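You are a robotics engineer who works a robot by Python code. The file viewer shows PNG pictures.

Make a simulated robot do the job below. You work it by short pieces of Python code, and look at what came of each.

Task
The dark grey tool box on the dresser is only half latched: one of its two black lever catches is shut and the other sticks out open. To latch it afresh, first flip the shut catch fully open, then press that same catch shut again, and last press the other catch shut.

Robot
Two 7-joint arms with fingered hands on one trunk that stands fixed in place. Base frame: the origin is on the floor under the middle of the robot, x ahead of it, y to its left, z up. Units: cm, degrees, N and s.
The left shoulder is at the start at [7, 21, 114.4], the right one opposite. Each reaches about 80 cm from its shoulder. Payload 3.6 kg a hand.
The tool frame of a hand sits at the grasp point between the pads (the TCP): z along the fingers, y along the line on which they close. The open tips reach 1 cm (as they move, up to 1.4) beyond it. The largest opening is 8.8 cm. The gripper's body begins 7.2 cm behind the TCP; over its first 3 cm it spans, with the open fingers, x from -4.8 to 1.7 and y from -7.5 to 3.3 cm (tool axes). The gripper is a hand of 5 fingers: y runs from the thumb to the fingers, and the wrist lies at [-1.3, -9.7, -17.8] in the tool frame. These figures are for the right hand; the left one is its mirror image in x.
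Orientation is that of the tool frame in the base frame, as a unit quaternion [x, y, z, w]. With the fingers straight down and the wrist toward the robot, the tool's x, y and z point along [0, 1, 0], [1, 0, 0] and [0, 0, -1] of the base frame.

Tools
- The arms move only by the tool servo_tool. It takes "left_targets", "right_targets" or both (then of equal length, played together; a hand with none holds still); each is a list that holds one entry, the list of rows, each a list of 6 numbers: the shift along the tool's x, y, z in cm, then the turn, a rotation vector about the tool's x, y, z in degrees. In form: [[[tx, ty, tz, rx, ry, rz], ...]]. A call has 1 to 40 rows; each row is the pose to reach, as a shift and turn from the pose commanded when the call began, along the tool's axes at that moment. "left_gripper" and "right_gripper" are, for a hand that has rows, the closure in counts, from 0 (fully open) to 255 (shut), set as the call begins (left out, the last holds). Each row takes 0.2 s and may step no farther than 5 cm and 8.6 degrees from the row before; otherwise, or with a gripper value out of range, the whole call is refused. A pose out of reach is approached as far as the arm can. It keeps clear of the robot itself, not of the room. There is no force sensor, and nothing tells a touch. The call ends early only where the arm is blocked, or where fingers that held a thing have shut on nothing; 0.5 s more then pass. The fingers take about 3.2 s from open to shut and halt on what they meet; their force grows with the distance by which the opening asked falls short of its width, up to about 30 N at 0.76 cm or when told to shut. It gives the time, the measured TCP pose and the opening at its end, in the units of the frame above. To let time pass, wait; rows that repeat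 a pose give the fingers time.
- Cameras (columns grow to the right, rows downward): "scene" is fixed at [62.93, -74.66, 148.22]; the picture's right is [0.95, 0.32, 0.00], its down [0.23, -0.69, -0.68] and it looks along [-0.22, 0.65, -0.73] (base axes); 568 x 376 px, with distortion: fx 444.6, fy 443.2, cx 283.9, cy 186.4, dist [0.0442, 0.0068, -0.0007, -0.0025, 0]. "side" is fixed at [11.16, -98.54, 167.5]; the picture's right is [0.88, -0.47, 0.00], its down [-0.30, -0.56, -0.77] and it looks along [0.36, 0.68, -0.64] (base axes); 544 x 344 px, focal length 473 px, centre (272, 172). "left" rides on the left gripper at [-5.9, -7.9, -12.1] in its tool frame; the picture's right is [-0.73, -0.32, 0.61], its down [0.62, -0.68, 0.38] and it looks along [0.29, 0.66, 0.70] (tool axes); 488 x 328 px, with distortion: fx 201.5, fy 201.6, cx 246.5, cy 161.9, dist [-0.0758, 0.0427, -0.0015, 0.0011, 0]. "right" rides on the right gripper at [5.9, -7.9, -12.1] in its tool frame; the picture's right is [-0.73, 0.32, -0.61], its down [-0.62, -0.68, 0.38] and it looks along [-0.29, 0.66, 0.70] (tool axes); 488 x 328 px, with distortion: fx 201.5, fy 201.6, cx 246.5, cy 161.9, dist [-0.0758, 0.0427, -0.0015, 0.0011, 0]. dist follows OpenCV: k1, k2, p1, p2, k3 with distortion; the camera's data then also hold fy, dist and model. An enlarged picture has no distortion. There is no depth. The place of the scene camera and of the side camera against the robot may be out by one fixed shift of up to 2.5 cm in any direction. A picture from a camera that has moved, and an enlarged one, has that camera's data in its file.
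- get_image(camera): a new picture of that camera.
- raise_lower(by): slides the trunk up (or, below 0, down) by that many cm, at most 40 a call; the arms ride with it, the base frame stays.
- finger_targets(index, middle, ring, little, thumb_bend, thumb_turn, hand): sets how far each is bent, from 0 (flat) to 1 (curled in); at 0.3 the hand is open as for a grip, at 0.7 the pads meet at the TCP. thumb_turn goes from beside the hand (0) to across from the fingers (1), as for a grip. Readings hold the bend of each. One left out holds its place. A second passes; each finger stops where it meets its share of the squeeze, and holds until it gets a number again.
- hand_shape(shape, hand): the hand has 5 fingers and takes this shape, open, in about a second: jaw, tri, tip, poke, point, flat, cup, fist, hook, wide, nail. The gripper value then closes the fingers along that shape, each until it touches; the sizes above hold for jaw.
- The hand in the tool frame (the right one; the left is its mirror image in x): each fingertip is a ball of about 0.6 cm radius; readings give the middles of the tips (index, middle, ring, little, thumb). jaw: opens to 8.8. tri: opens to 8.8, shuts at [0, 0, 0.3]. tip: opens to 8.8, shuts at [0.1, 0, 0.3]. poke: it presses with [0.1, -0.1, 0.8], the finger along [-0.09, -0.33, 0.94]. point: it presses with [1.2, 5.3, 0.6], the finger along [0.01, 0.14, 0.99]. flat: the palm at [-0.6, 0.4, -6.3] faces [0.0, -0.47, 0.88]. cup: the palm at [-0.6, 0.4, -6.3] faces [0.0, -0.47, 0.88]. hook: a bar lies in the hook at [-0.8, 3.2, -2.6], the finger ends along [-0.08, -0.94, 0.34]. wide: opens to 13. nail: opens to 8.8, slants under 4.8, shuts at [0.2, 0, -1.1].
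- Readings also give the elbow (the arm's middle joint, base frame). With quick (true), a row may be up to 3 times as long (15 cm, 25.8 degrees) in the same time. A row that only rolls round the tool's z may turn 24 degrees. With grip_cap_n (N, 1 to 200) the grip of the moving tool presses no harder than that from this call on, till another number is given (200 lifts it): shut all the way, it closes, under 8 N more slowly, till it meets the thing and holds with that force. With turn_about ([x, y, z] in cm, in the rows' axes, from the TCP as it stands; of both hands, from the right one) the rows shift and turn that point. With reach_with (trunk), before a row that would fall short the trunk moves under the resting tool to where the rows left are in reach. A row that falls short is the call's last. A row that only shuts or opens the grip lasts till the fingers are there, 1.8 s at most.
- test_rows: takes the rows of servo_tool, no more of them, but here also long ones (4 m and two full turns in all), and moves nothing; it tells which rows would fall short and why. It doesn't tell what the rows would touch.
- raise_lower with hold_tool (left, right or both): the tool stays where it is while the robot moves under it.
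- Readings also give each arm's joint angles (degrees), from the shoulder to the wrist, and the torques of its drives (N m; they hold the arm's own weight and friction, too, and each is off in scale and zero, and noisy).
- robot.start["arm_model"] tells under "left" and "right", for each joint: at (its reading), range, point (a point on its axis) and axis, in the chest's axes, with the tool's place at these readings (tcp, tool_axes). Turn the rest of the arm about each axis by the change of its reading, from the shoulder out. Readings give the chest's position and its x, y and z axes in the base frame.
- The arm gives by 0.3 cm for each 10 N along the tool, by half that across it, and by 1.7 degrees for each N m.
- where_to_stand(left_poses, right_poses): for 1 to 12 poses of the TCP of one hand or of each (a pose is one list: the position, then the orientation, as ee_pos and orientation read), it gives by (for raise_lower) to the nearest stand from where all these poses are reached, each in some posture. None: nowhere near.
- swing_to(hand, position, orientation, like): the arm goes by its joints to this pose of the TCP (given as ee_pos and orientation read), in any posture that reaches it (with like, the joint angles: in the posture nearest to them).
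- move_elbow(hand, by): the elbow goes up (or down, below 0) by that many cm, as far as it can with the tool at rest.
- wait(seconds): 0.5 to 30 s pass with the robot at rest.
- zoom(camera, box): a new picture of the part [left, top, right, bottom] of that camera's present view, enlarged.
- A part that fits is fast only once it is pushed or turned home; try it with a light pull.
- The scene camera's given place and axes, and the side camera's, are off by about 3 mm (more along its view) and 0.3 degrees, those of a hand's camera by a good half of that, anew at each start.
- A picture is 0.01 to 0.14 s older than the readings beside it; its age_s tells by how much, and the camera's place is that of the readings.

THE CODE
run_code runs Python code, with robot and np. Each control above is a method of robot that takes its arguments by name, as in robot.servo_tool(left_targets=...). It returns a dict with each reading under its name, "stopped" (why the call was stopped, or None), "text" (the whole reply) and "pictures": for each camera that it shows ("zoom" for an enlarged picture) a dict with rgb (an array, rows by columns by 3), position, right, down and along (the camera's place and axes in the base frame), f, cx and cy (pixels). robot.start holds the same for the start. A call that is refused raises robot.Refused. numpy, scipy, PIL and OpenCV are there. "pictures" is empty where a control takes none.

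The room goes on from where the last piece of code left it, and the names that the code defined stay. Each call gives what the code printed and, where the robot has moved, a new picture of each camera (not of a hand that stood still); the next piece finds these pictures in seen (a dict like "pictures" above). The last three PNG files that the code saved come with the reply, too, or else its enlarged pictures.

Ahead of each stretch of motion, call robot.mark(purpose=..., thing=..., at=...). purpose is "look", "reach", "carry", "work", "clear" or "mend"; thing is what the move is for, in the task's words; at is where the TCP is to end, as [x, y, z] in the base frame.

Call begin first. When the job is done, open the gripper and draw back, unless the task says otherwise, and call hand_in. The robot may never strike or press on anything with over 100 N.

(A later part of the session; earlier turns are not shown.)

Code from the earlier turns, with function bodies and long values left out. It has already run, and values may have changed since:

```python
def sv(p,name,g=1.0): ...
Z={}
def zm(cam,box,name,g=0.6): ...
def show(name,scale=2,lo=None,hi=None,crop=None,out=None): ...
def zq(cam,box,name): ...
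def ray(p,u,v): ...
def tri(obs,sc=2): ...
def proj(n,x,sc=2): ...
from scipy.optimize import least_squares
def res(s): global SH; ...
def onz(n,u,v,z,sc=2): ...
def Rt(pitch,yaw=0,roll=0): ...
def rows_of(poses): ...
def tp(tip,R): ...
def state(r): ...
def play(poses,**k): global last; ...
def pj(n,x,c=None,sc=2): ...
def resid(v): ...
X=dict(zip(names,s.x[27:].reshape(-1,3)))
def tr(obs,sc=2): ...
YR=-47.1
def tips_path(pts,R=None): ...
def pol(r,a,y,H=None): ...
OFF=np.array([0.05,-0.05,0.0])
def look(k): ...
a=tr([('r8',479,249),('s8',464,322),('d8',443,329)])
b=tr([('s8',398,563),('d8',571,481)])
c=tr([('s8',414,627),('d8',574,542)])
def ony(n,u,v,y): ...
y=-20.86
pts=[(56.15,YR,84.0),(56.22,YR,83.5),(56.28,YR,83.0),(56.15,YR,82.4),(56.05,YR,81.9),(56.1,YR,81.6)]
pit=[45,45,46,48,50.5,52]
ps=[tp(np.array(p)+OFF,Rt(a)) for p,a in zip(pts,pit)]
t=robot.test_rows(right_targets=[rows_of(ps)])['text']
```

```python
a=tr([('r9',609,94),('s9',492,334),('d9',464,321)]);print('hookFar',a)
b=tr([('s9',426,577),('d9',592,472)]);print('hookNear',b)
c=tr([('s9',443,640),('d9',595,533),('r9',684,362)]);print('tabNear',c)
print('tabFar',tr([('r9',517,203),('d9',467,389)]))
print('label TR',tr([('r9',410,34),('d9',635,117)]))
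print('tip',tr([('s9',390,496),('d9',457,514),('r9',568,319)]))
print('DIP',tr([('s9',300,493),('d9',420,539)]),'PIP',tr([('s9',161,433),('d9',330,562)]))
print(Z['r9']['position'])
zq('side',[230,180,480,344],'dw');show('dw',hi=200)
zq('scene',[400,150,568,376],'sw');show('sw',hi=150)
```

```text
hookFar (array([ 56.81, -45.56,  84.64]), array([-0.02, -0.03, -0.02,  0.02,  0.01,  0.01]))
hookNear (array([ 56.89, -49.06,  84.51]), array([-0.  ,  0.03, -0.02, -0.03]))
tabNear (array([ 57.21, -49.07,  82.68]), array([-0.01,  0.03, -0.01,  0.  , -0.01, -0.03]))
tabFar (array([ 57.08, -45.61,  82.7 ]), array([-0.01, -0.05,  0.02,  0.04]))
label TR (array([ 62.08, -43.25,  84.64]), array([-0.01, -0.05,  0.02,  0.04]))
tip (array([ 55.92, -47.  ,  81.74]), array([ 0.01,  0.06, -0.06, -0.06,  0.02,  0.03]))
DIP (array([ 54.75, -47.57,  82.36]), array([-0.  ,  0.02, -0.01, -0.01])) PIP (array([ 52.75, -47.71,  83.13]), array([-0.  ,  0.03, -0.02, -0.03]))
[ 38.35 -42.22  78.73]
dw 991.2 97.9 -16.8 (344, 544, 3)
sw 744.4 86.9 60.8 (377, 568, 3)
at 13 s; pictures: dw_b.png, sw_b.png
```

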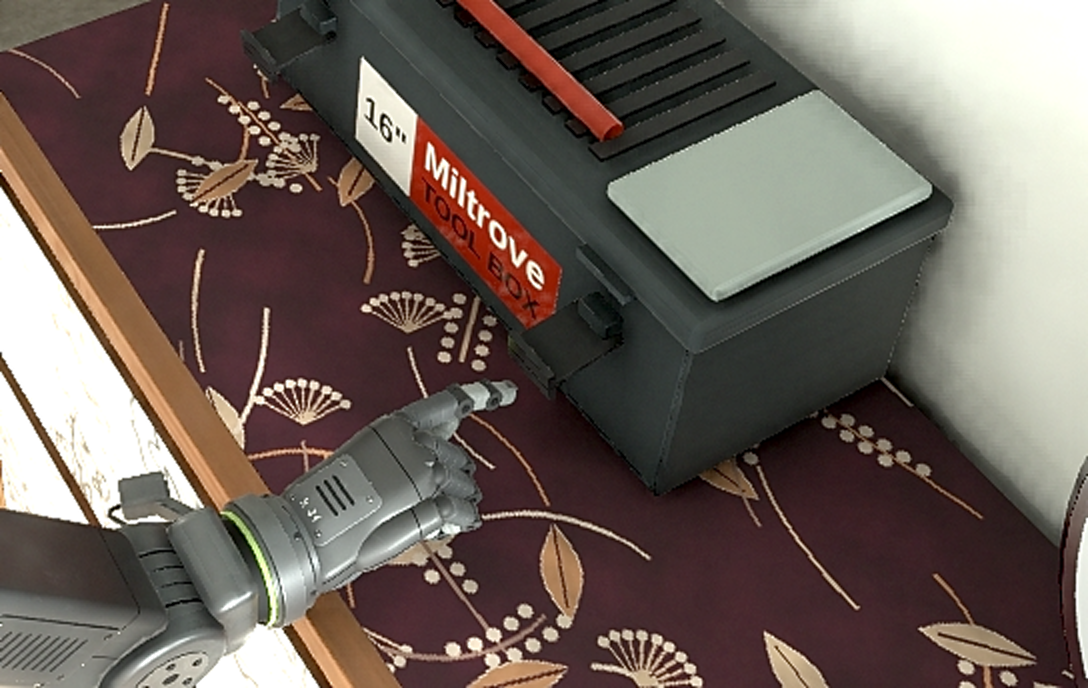

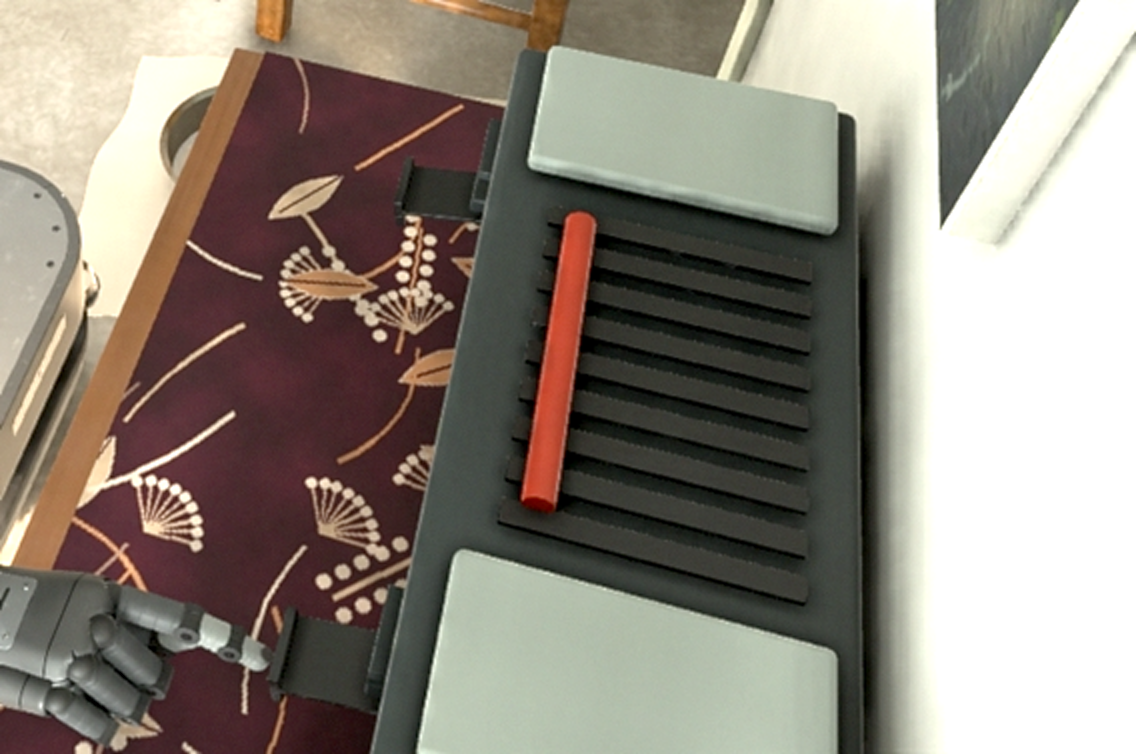

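```python
TIP=np.array([1.18,5.16,-0.04]);OFF=np.array([0.08,-0.05,-0.03])
HG=np.array([61.2,84.95]);YR=-47.25
ARC=[(5.03,131),(4.85,122),(4.7,112),(4.6,101),(4.55,90),(4.55,79),(4.55,68),(4.55,57),(4.55,47),(4.55,38)]
pts=[(56.7,-47.15,81.45)]+[pol(r_,a_,YR) for r_,a_ in ARC]+[(58.85,YR,88.85),(59.2,YR,88.9)]
ps=tips_path(pts);print(np.round(pts,2))
t=robot.test_rows(right_targets=[rows_of(ps)])['text'];print(t)
robot.mark(purpose='work',thing='the catch just opened',at=[float(x) for x in ps[-1][0]])
if t.startswith('every'): r=play(ps)
def look(k):
    zq('right',[180,110,300,205],'r'+k);zq('scene',[295,295,375,365],'s'+k);zq('side',[335,226,390,278],'d'+k)
    for c in 'rsd': show(c+k)
look('10')
```

```text
[[ 56.7  -47.15  81.45]
 [ 57.4  -47.25  81.65]
 [ 57.09 -47.25  82.38]
 [ 56.84 -47.25  83.19]
 [ 56.68 -47.25  84.07]
 [ 56.65 -47.25  84.95]
 [ 56.73 -47.25  85.82]
 [ 56.98 -47.25  86.65]
 [ 57.38 -47.25  87.43]
 [ 57.87 -47.25  88.05]
 [ 58.4  -47.25  88.54]
 [ 58.85 -47.25  88.85]
 [ 59.2  -47.25  88.9 ]]
right hand would fall short: row 1 (row 1: joint 7 at its end (1 is at the shoulder); short by 0.4 cm and 0.0 degrees; another posture of the arm reaches the last pose; with reach_with the robot looks for a place from which the rows are in reach)
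right fingertips at the last pose, as now bent (base frame): [[59.2, -47.2, 89.0], [51.7, -49.2, 87.5], [51.3, -50.5, 87.5], [51.1, -51.5, 87.7], [55.8, -46.9, 88.4]]
r10 686.1 266.7 178.6 (327, 488, 3)
s10 2412.4 7.0 -589.4 (377, 568, 3)
d10 3126.2 -326.7 -357.2 (344, 544, 3)
at 13 s; pictures: scene, side, r10_b.png, s10_b.png, d10_b.png
```

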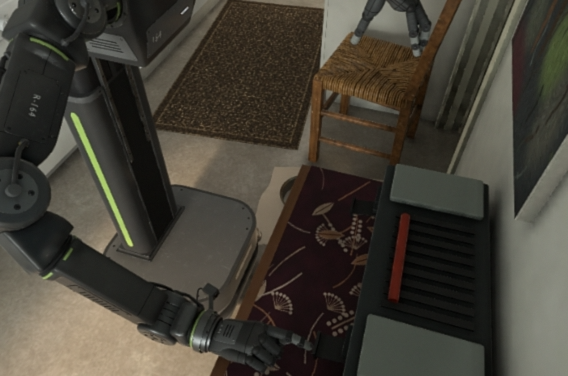

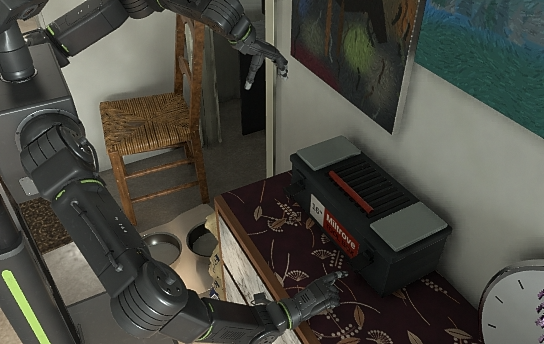

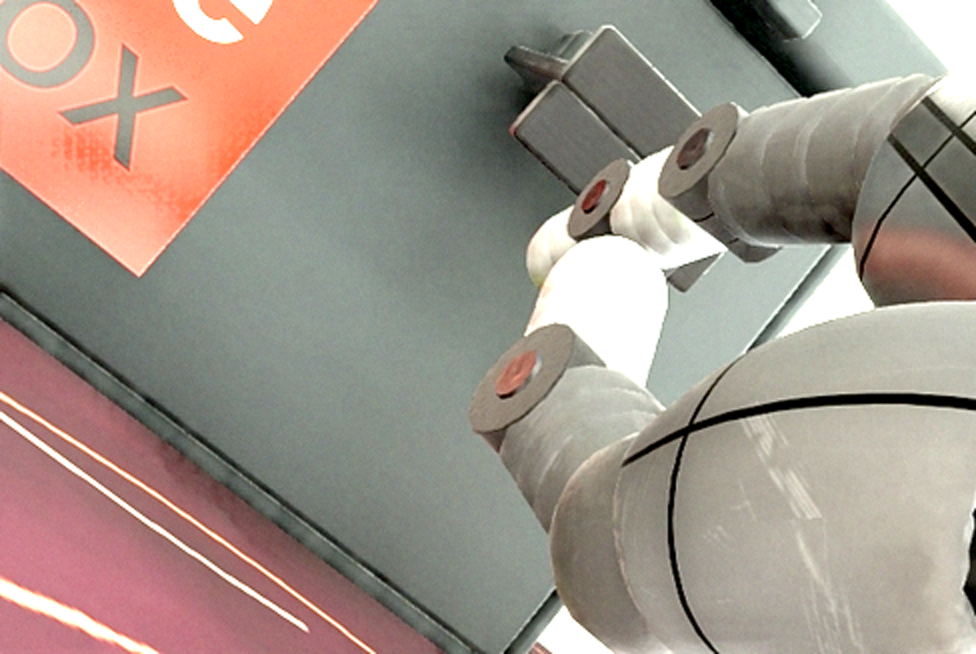

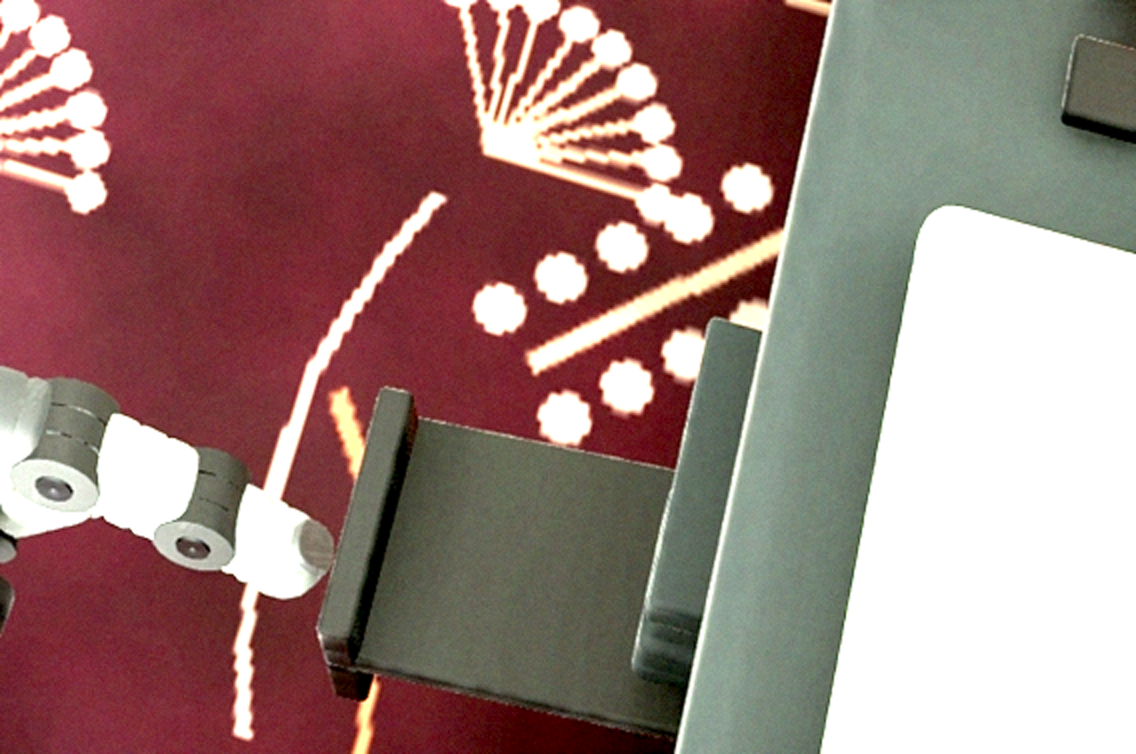

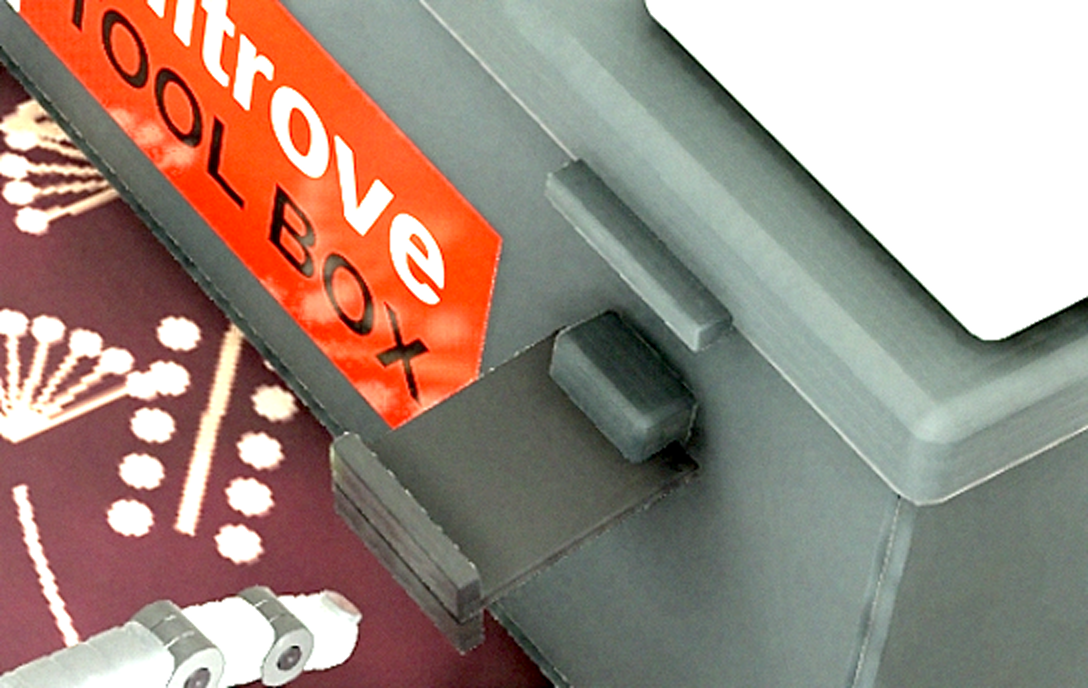

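```python
rolls=[-2.5,-5,-7,-9,-10]+[-10]*20
ps=[tp(np.array(p)+OFF,Rt(52,0,a)) for p,a in zip(pts,rolls)]
t=robot.test_rows(right_targets=[rows_of(ps)])['text'];print(t)
robot.mark(purpose='work',thing='the catch just opened',at=[float(x) for x in ps[-1][0]])
if t.startswith('every'):
    r=play(ps); RW=Rt(52,0,-10); look('10')
```

```text
every row is in reach
right fingertips at the last pose, as now bent (base frame): [[59.2, -47.2, 89.0], [51.7, -49.4, 87.8], [51.3, -50.7, 88.1], [51.1, -51.6, 88.5], [55.8, -47.0, 88.3]]
stopped None clock 16.6 tcp err [-0.27  0.06  0.2 ] rot err [ 0.02 -0.21  0.12]
tips [[59.06, -47.3, 89.04], [51.61, -49.42, 87.98], [51.26, -50.67, 88.17], [50.95, -51.68, 88.56], [55.59, -46.99, 88.37]]
bend [0.3, 1.0, 1.0, 1.0, 0.99, 0.87] idx [1.12, 5.16, 0.05]
q [31.6, 77.3, -69.7, 85.2, -84.9, -38.0, 158.1] tau [10.51, 8.15, 7.03, -0.14, -0.1, -0.38, 0.08] elbow [12.49, -50.35, 106.89] chest [0.25, -0.23, 114.53]
r10 686.1 266.7 178.6 (327, 488, 3)
s10 2412.4 7.0 -589.4 (377, 568, 3)
d10 3126.2 -326.7 -357.2 (344, 544, 3)
at 17 s; pictures: scene, right, side, r10_b.png, s10_b.png, d10_b.png
```

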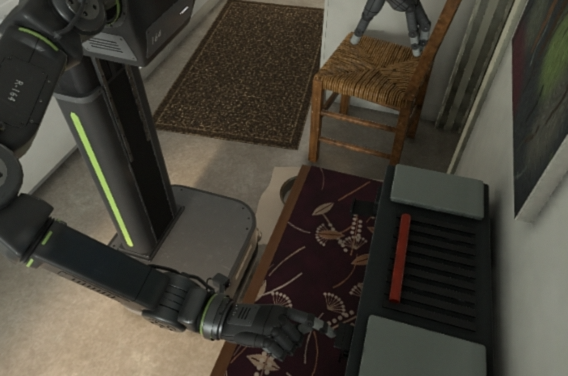

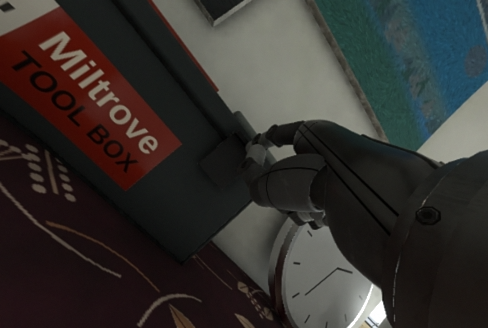

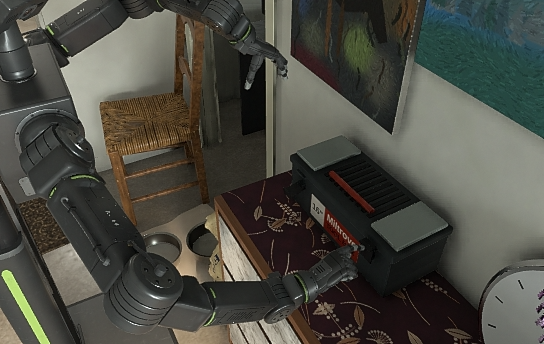

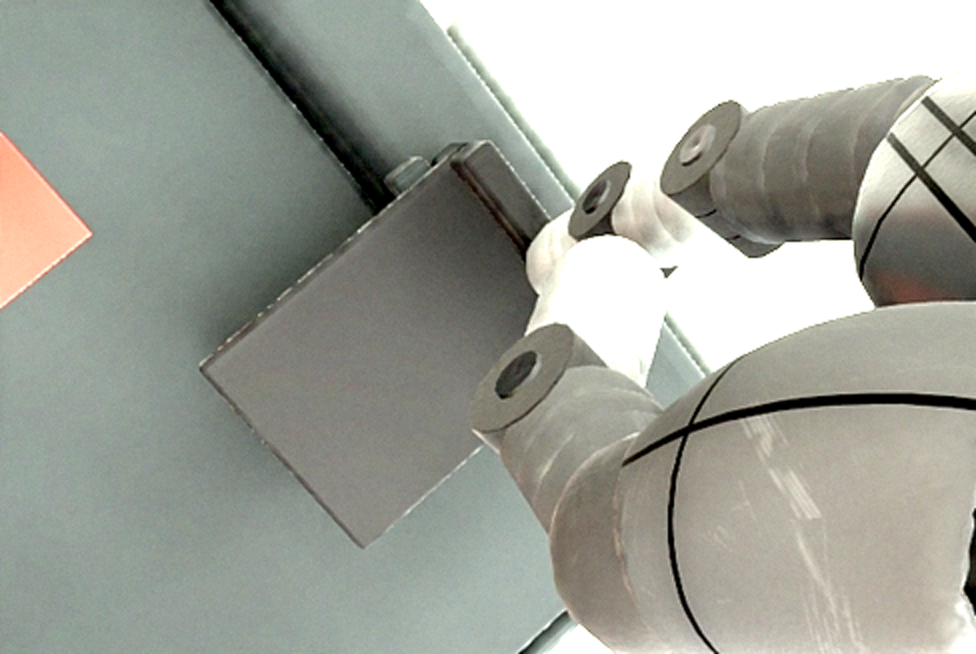

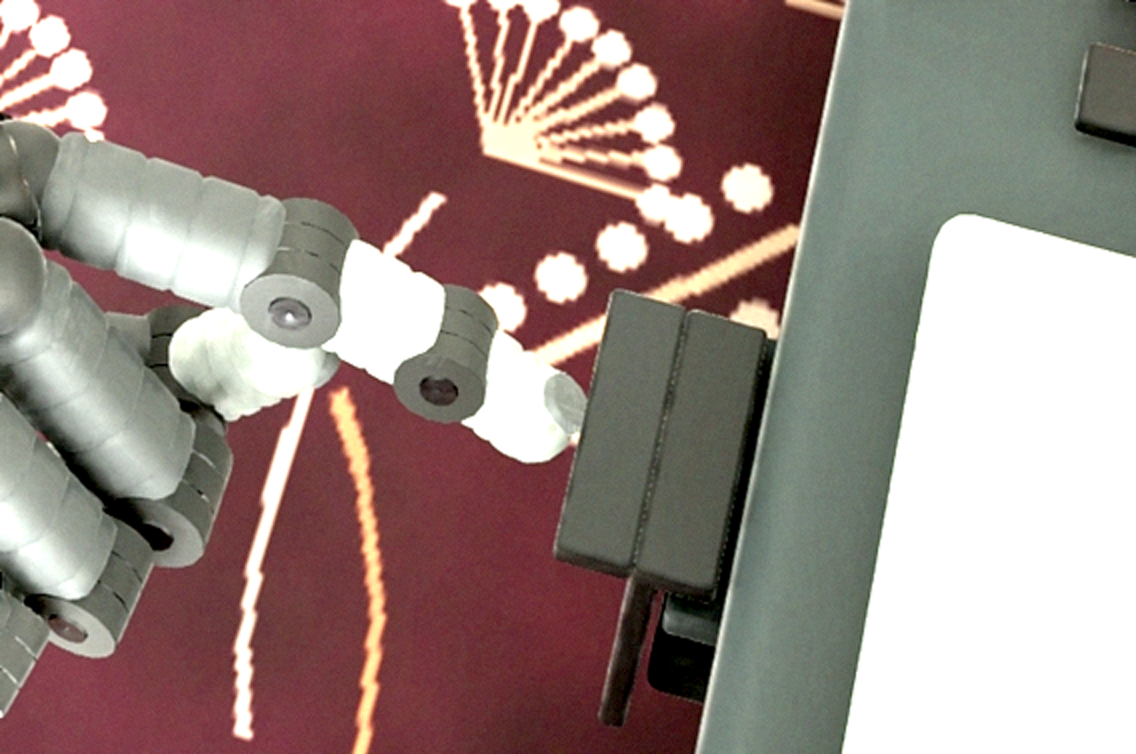

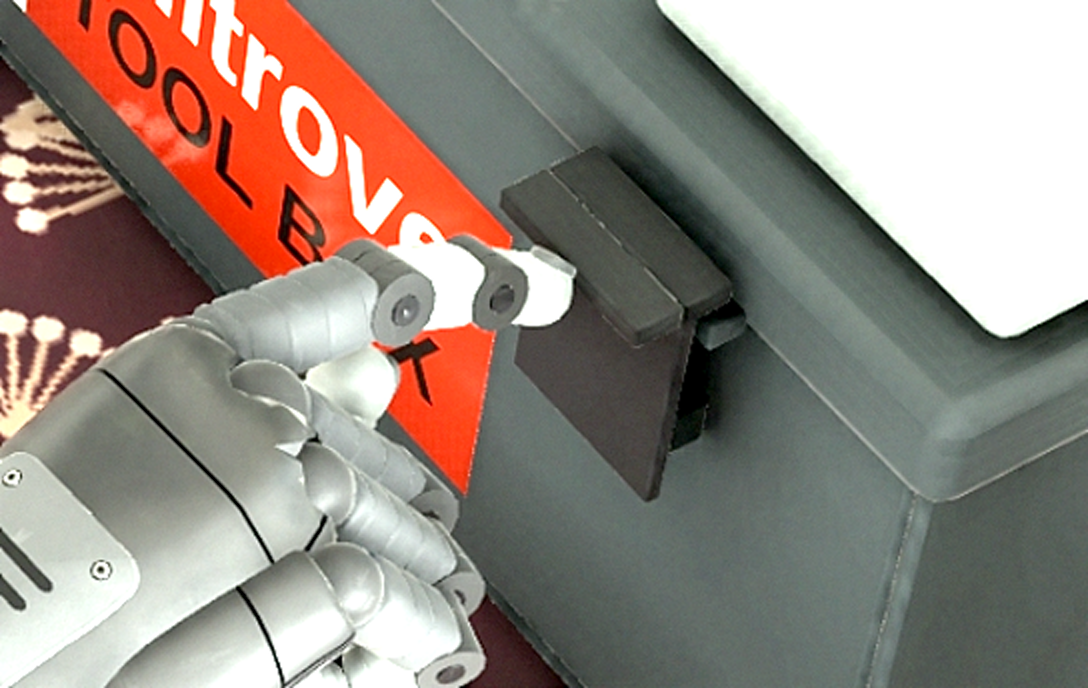

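```python
print('hookFarIn',tr([('s10',769,331),('d10',597,146)]),'hookNearIn',tr([('s10',715,590),('d10',733,285)]),'plateBotNear',tr([('r10',363,548),('d10',648,501),('s10',601,722)]))
print('was',X['hookNearInTop']-X['plateBotNear'])
zq('scene',[335,185,395,230],'s11');zq('side',[275,165,325,210],'d11');zq('left',[355,160,415,210],'l11')
for c in 'sdl': show(c+'11')
```

```text
hookFarIn (array([ 61.66, -45.46,  89.37]), array([-0.  ,  0.02, -0.01, -0.02])) hookNearIn (array([ 61.75, -48.99,  89.38]), array([-0.  ,  0.01, -0.01, -0.01])) plateBotNear (array([ 60.77, -49.06,  84.5 ]), array([-0.01, -0.07, -0.02,  0.03, -0.  ,  0.04]))
was [ 0.93166648 -0.00613982  4.95986413]
s11 3711.5 -392.8 11.4 (377, 568, 3)
d11 3612.5 58.0 53.5 (344, 544, 3)
l11 1273.9 -654.6 11.8 (327, 488, 3)
at 17 s; pictures: s11_b.png, d11_b.png, l11_b.png
```

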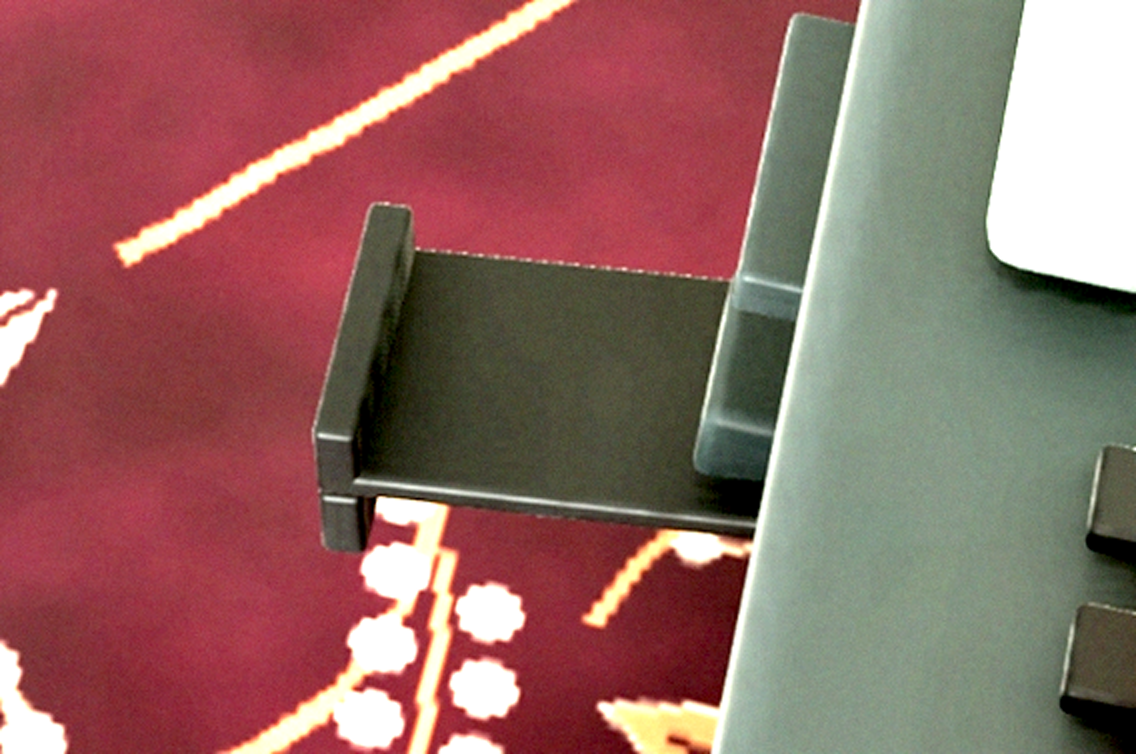

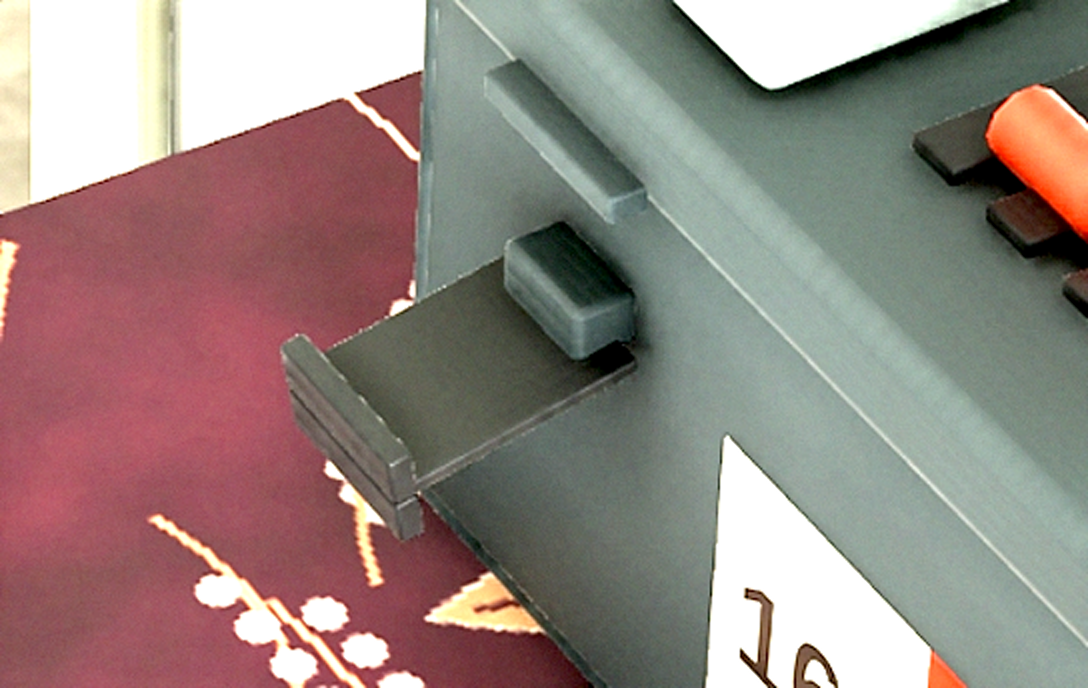

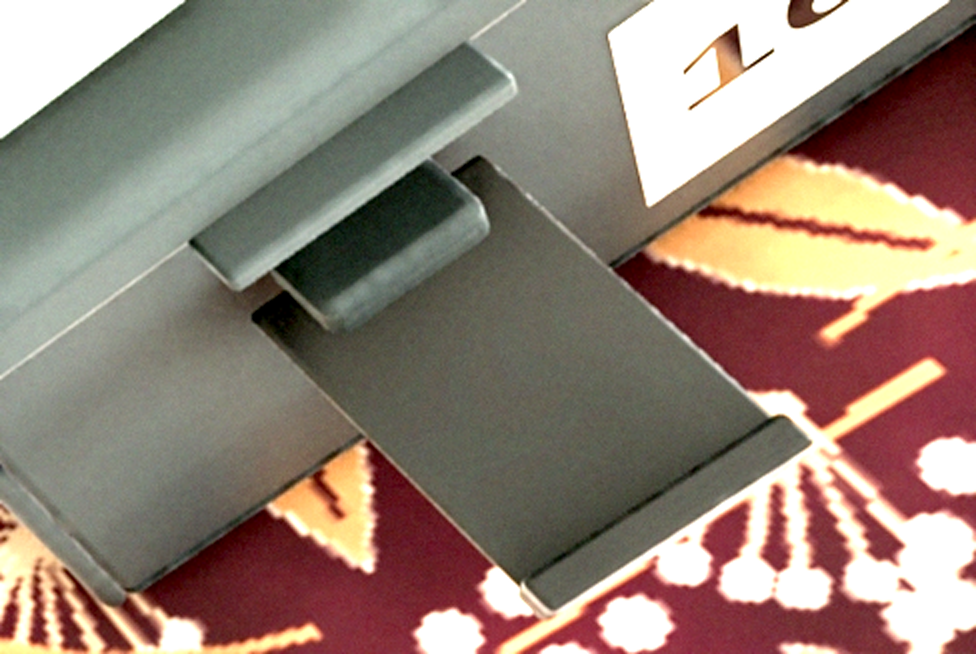

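```python
hf=tr([('s11',371,204),('d11',281,346),('l11',547,615)]);hn=tr([('s11',315,433),('d11',392,464),('l11',810,444)]);tn=tr([('s11',324,548),('d11',400,540)])
print(hf,hn,tn)
YL=float((hf[0][1]+hn[0][1])/2)+0.05
TX=float(tn[0][0]+(hf[0][0]-hn[0][0])/2);TZ=float(tn[0][2])
DX=TX-57.15;DZ=TZ-82.69;print(YL,DX,DZ)
from scipy.interpolate import PchipInterpolator
way=np.array([(59.2,YR,88.9),(56.5,-46.5,88.6),(54.0,-40,86.8),(53.0,-28,83.5),(53.6,-21.5,81.9),(56.0+DX,YL,81.45+DZ)])
tt=np.array([0,2,4.3,7.3,9.6,12]);f=PchipInterpolator(tt,way)
ps=[tp(f(i)+OFF,Rt(52,0,-10+4*i/12)) for i in range(1,13)]
RW2=Rt(52,0,-6)
HL=HG+[DX,DZ]
pts2=[(56.7+DX,YL,81.45+DZ)]+[pol(r_,a_,YL,HL) for r_,a_ in ARC]+[(58.85+DX,YL,88.85+DZ),(59.2+DX,YL,88.9+DZ)]
t=robot.test_rows(right_targets=[rows_of(ps+tips_path(pts2,RW2))])['text'];print(t)
robot.mark(purpose='reach',thing='the other catch',at=[float(x) for x in ps[-1][0]])
if t.startswith('every'):
    r=play(ps);RW=RW2
    zq('right',[180,100,300,195],'r12');zq('scene',[325,183,395,235],'s12');zq('side',[265,165,325,215],'d12')
    for c in 'rsd': show(c+'12')
```

```text
(array([ 56.12, -17.51,  84.45]), array([ 0.05,  0.01, -0.05,  0.  ,  0.02, -0.02])) (array([ 56.27, -21.05,  84.47]), array([ 0.05,  0.  , -0.07,  0.01,  0.02, -0.04])) (array([ 56.54, -21.11,  82.65]), array([ 0.  , -0.02,  0.01,  0.01]))
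-19.23 -0.6850000000000023 -0.03999999999999204
every row is in reach
right fingertips at the last pose, as now bent (base frame): [[58.5, -19.2, 89.0], [51.1, -21.3, 87.6], [50.6, -22.6, 87.8], [50.4, -23.5, 88.1], [55.1, -18.9, 88.3]]
stopped None clock 19.3 tcp err [-0.12  0.37  0.29] rot err [-0.13 -0.02 -0.19]
tips [[55.35, -18.98, 81.61], [47.88, -20.98, 80.44], [47.53, -22.24, 80.55], [47.21, -23.27, 80.86], [51.88, -18.6, 80.98]]
bend [0.3, 1.0, 1.0, 1.0, 0.99, 0.87] idx [1.12, 5.16, 0.05]
q [25.8, 50.0, -75.5, 104.0, -61.8, -62.2, 110.3] tau [10.32, 4.24, 5.14, 3.7, -0.79, 0.0, 0.07] elbow [16.97, -42.68, 95.23] chest [0.39, -0.16, 114.41]
r12 686.7 266.9 213.4 (327, 488, 3)
s12 3211.6 -265.4 24.4 (377, 568, 3)
d12 3251.3 113.8 48.2 (344, 544, 3)
at 19 s; pictures: scene, right, side, r12_b.png, s12_b.png, d12_b.png
```

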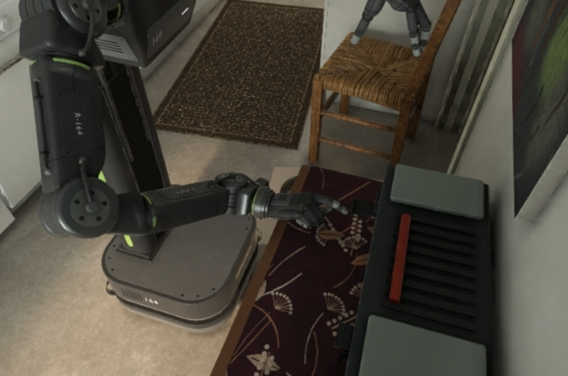

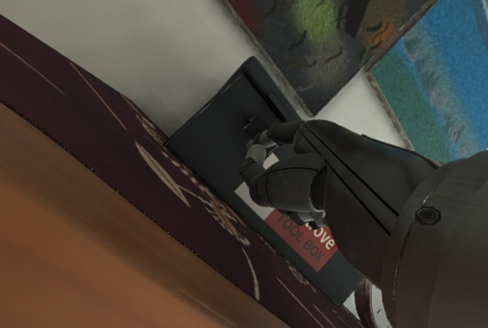

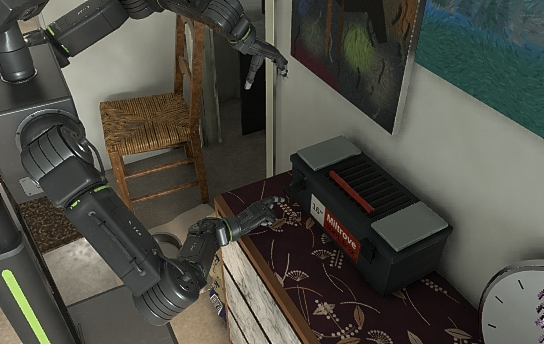

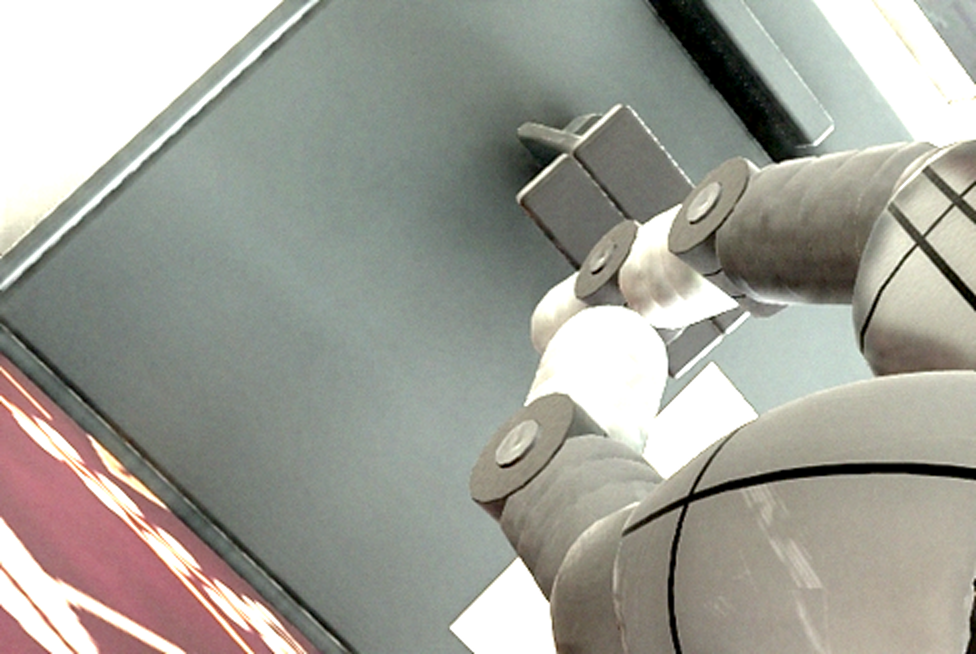

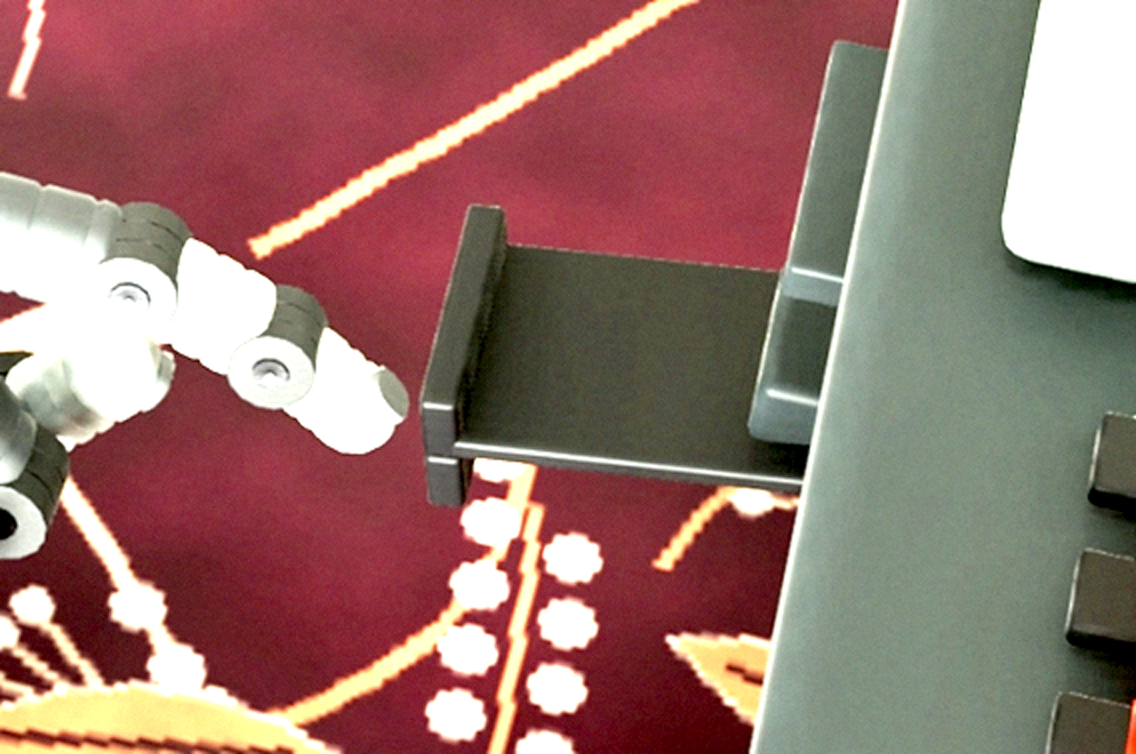

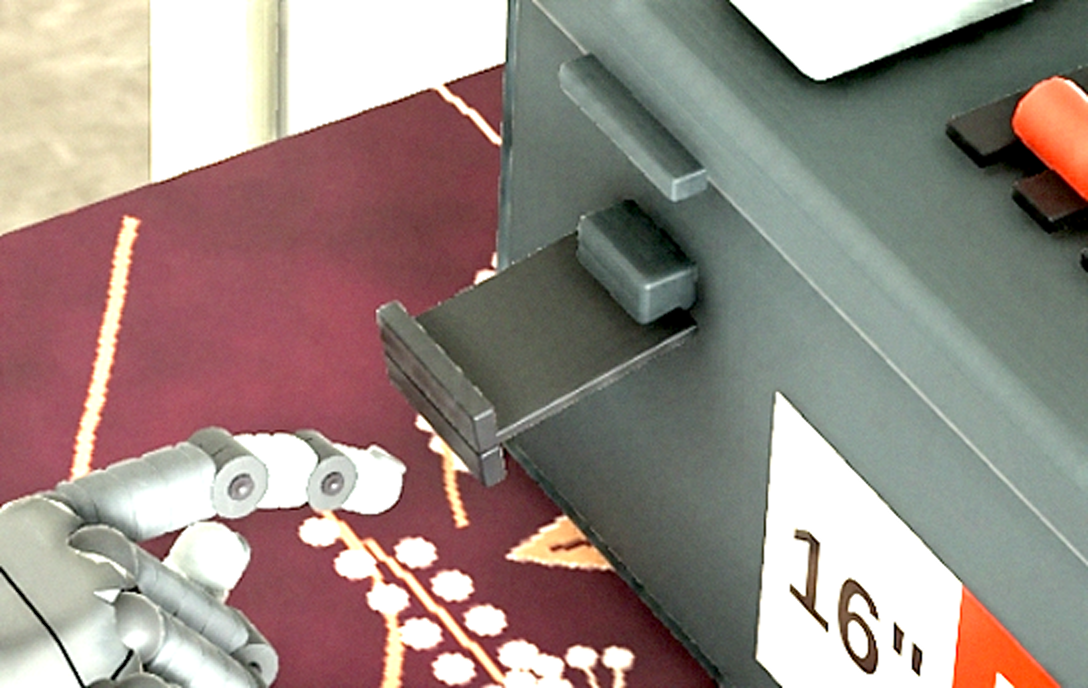

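```python
print('tip',tr([('s12',355,405),('d12',368,480),('r12',571,320)]),'tabNear',tr([('s12',429,503),('d12',484,486),('r12',674,378)]))
OFF=np.array([0.1,-0.25,-0.1])
ps=tips_path(pts2)
t=robot.test_rows(right_targets=[rows_of(ps)])['text'];print(t)
robot.mark(purpose='work',thing='the other catch',at=[float(x) for x in ps[-1][0]])
if t.startswith('every'):
    r=play(ps)
    zq('right',[180,110,300,205],'r13');zq('scene',[350,175,400,220],'s13');zq('side',[275,158,325,203],'d13')
    for c in 'rsd': show(c+'13')
```

```text
tip (array([ 55.16, -19.11,  81.77]), array([-0.01,  0.03,  0.  ,  0.01, -0.  , -0.04])) tabNear (array([ 56.53, -21.15,  82.64]), array([-0.01,  0.02,  0.01,  0.05, -0.  , -0.07]))
every row is in reach
right fingertips at the last pose, as now bent (base frame): [[58.5, -19.4, 88.9], [51.1, -21.5, 87.5], [50.6, -22.8, 87.8], [50.4, -23.7, 88.1], [55.1, -19.1, 88.2]]
stopped None clock 22.5 tcp err [-0.36  0.    0.27] rot err [-0.13 -0.08 -0.01]
tips [[58.34, -19.46, 88.9], [50.86, -21.56, 87.8], [50.51, -22.83, 87.9], [50.2, -23.86, 88.22], [54.85, -19.17, 88.34]]
bend [0.31, 1.0, 1.0, 1.0, 0.99, 0.87] idx [1.2, 5.12, 0.11]
q [32.2, 54.0, -71.4, 112.4, -49.6, -59.3, 100.4] tau [11.99, 4.31, 6.95, 2.58, -0.96, -0.03, 0.12] elbow [18.63, -44.28, 97.67] chest [0.24, -0.13, 114.36]
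r13 686.1 266.7 178.6 (327, 488, 3)
s13 3704.8 -474.5 95.4 (377, 568, 3)
d13 3612.5 58.0 107.0 (344, 544, 3)
at 22 s; pictures: scene, right, side, r13_b.png, s13_b.png, d13_b.png
```

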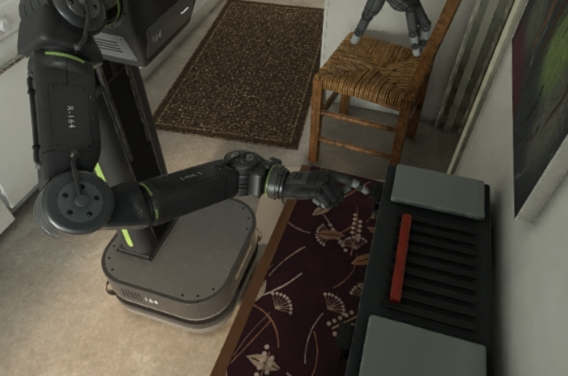

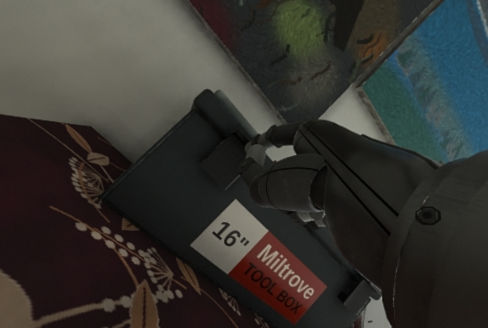

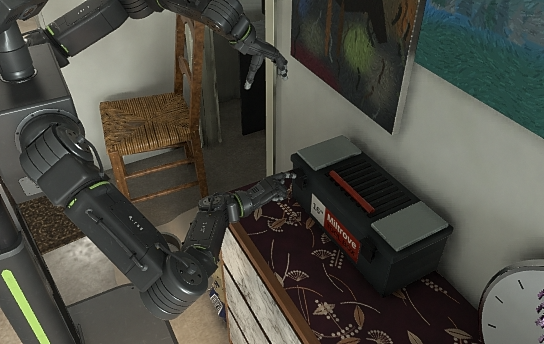

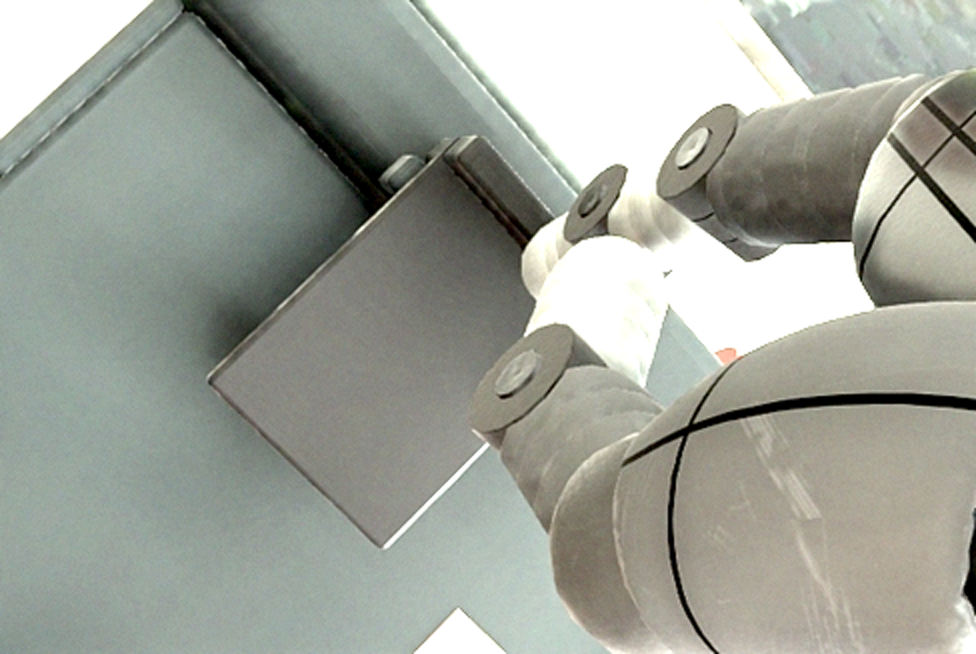

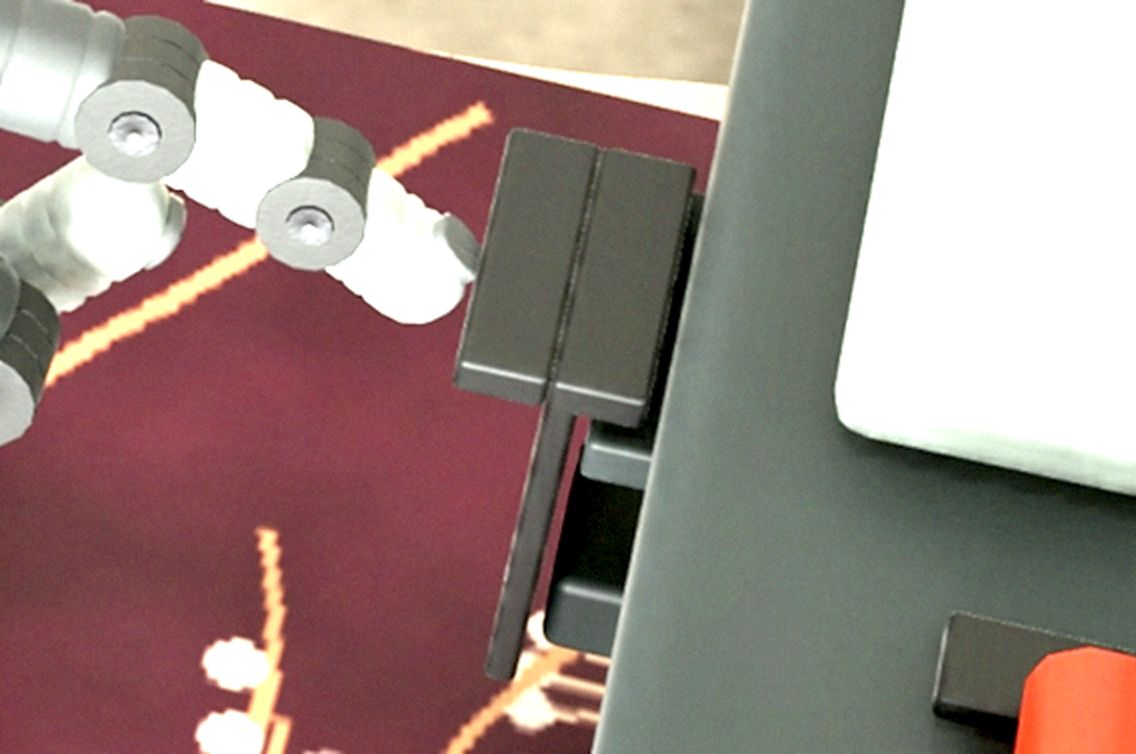

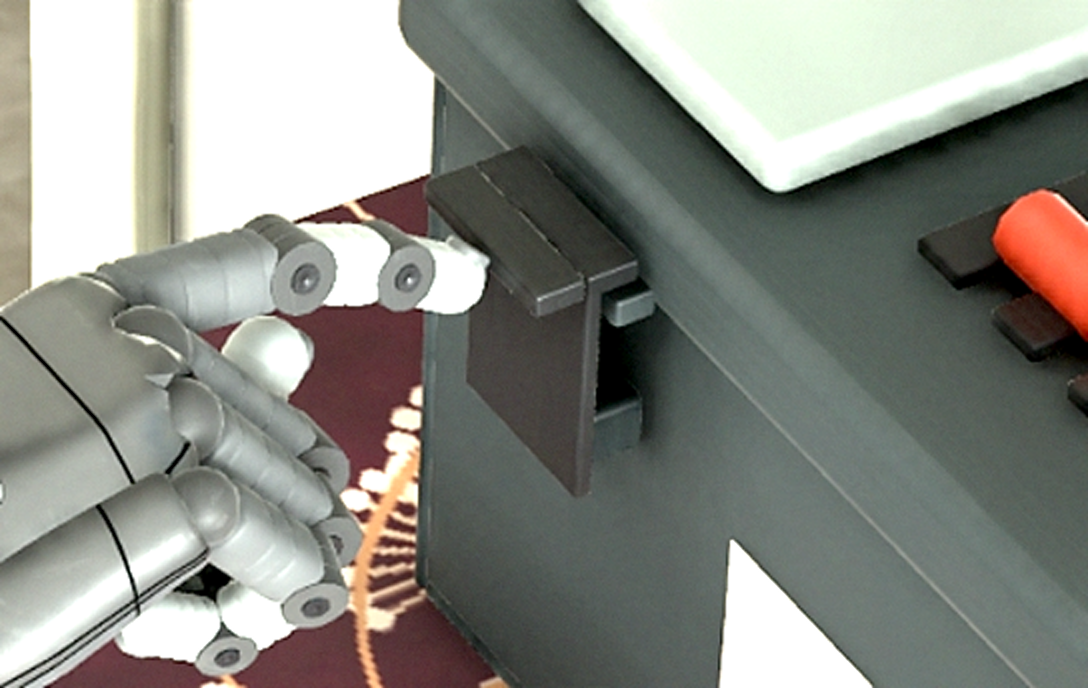

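```python
h=tr([('s13',644,402),('d13',637,259)])[0];b=tr([('s13',487,675),('d13',579,495),('r13',384,549)])[0];print('lever',h-b)
way=np.array([pts2[-1],(55.5,YL-0.5,89.2),(50,-24,93),(47,-30,98)]);f=PchipInterpolator([0,2,4.5,7],way)
ps=tips_path([f(i) for i in range(1,8)])
t=robot.test_rows(right_targets=[rows_of(ps)])['text'];print(t)
robot.mark(purpose='clear',thing='the tool box',at=[float(x) for x in ps[-1][0]])
if t.startswith('every') and (h-b)[0]>0.8:
    r=play(ps,right_gripper=0)
    r=robot.hand_shape(shape='jaw',hand='right');print(r['right_finger_gap'],r['stopped'])
    zq('scene',[350,175,400,220],'s14');zq('scene',[310,310,370,360],'s15');zq('side',[275,130,460,305],'d14')
    show('s14');show('s15');show('d14',hi=150)
```

```text
lever [0.94 0.05 4.9 ]
every row is in reach
right fingertips at the last pose, as now bent (base frame): [[47.0, -30.1, 97.9], [39.6, -32.2, 96.7], [39.1, -33.5, 96.9], [38.9, -34.5, 97.2], [43.6, -29.9, 97.4]]
stopped None clock 25.1 tcp err [-0.36  0.14  0.03] rot err [-0.09  0.1  -0.09]
tips [[46.86, -30.07, 98.05], [39.35, -32.19, 96.71], [39.0, -33.45, 96.82], [38.68, -34.48, 97.13], [43.35, -29.8, 97.24]]
bend [0.29, 1.0, 1.0, 1.0, 0.99, 0.87] idx [1.2, 5.34, -0.03]
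q [21.8, 92.7, -67.9, 139.7, -53.3, -62.2, 117.5] tau [5.63, 7.46, 4.75, 2.44, -0.94, -0.08, 0.08] elbow [8.55, -51.86, 113.73] chest [0.29, -0.26, 114.61]
8.25 None
s14 3704.8 -474.5 95.4 (377, 568, 3)
s15 3373.5 -141.3 -937.5 (377, 568, 3)
d14 928.9 84.3 82.6 (344, 544, 3)
at 26 s; pictures: scene, right, side, s14_b.png, s15_b.png, d14_b.png
```

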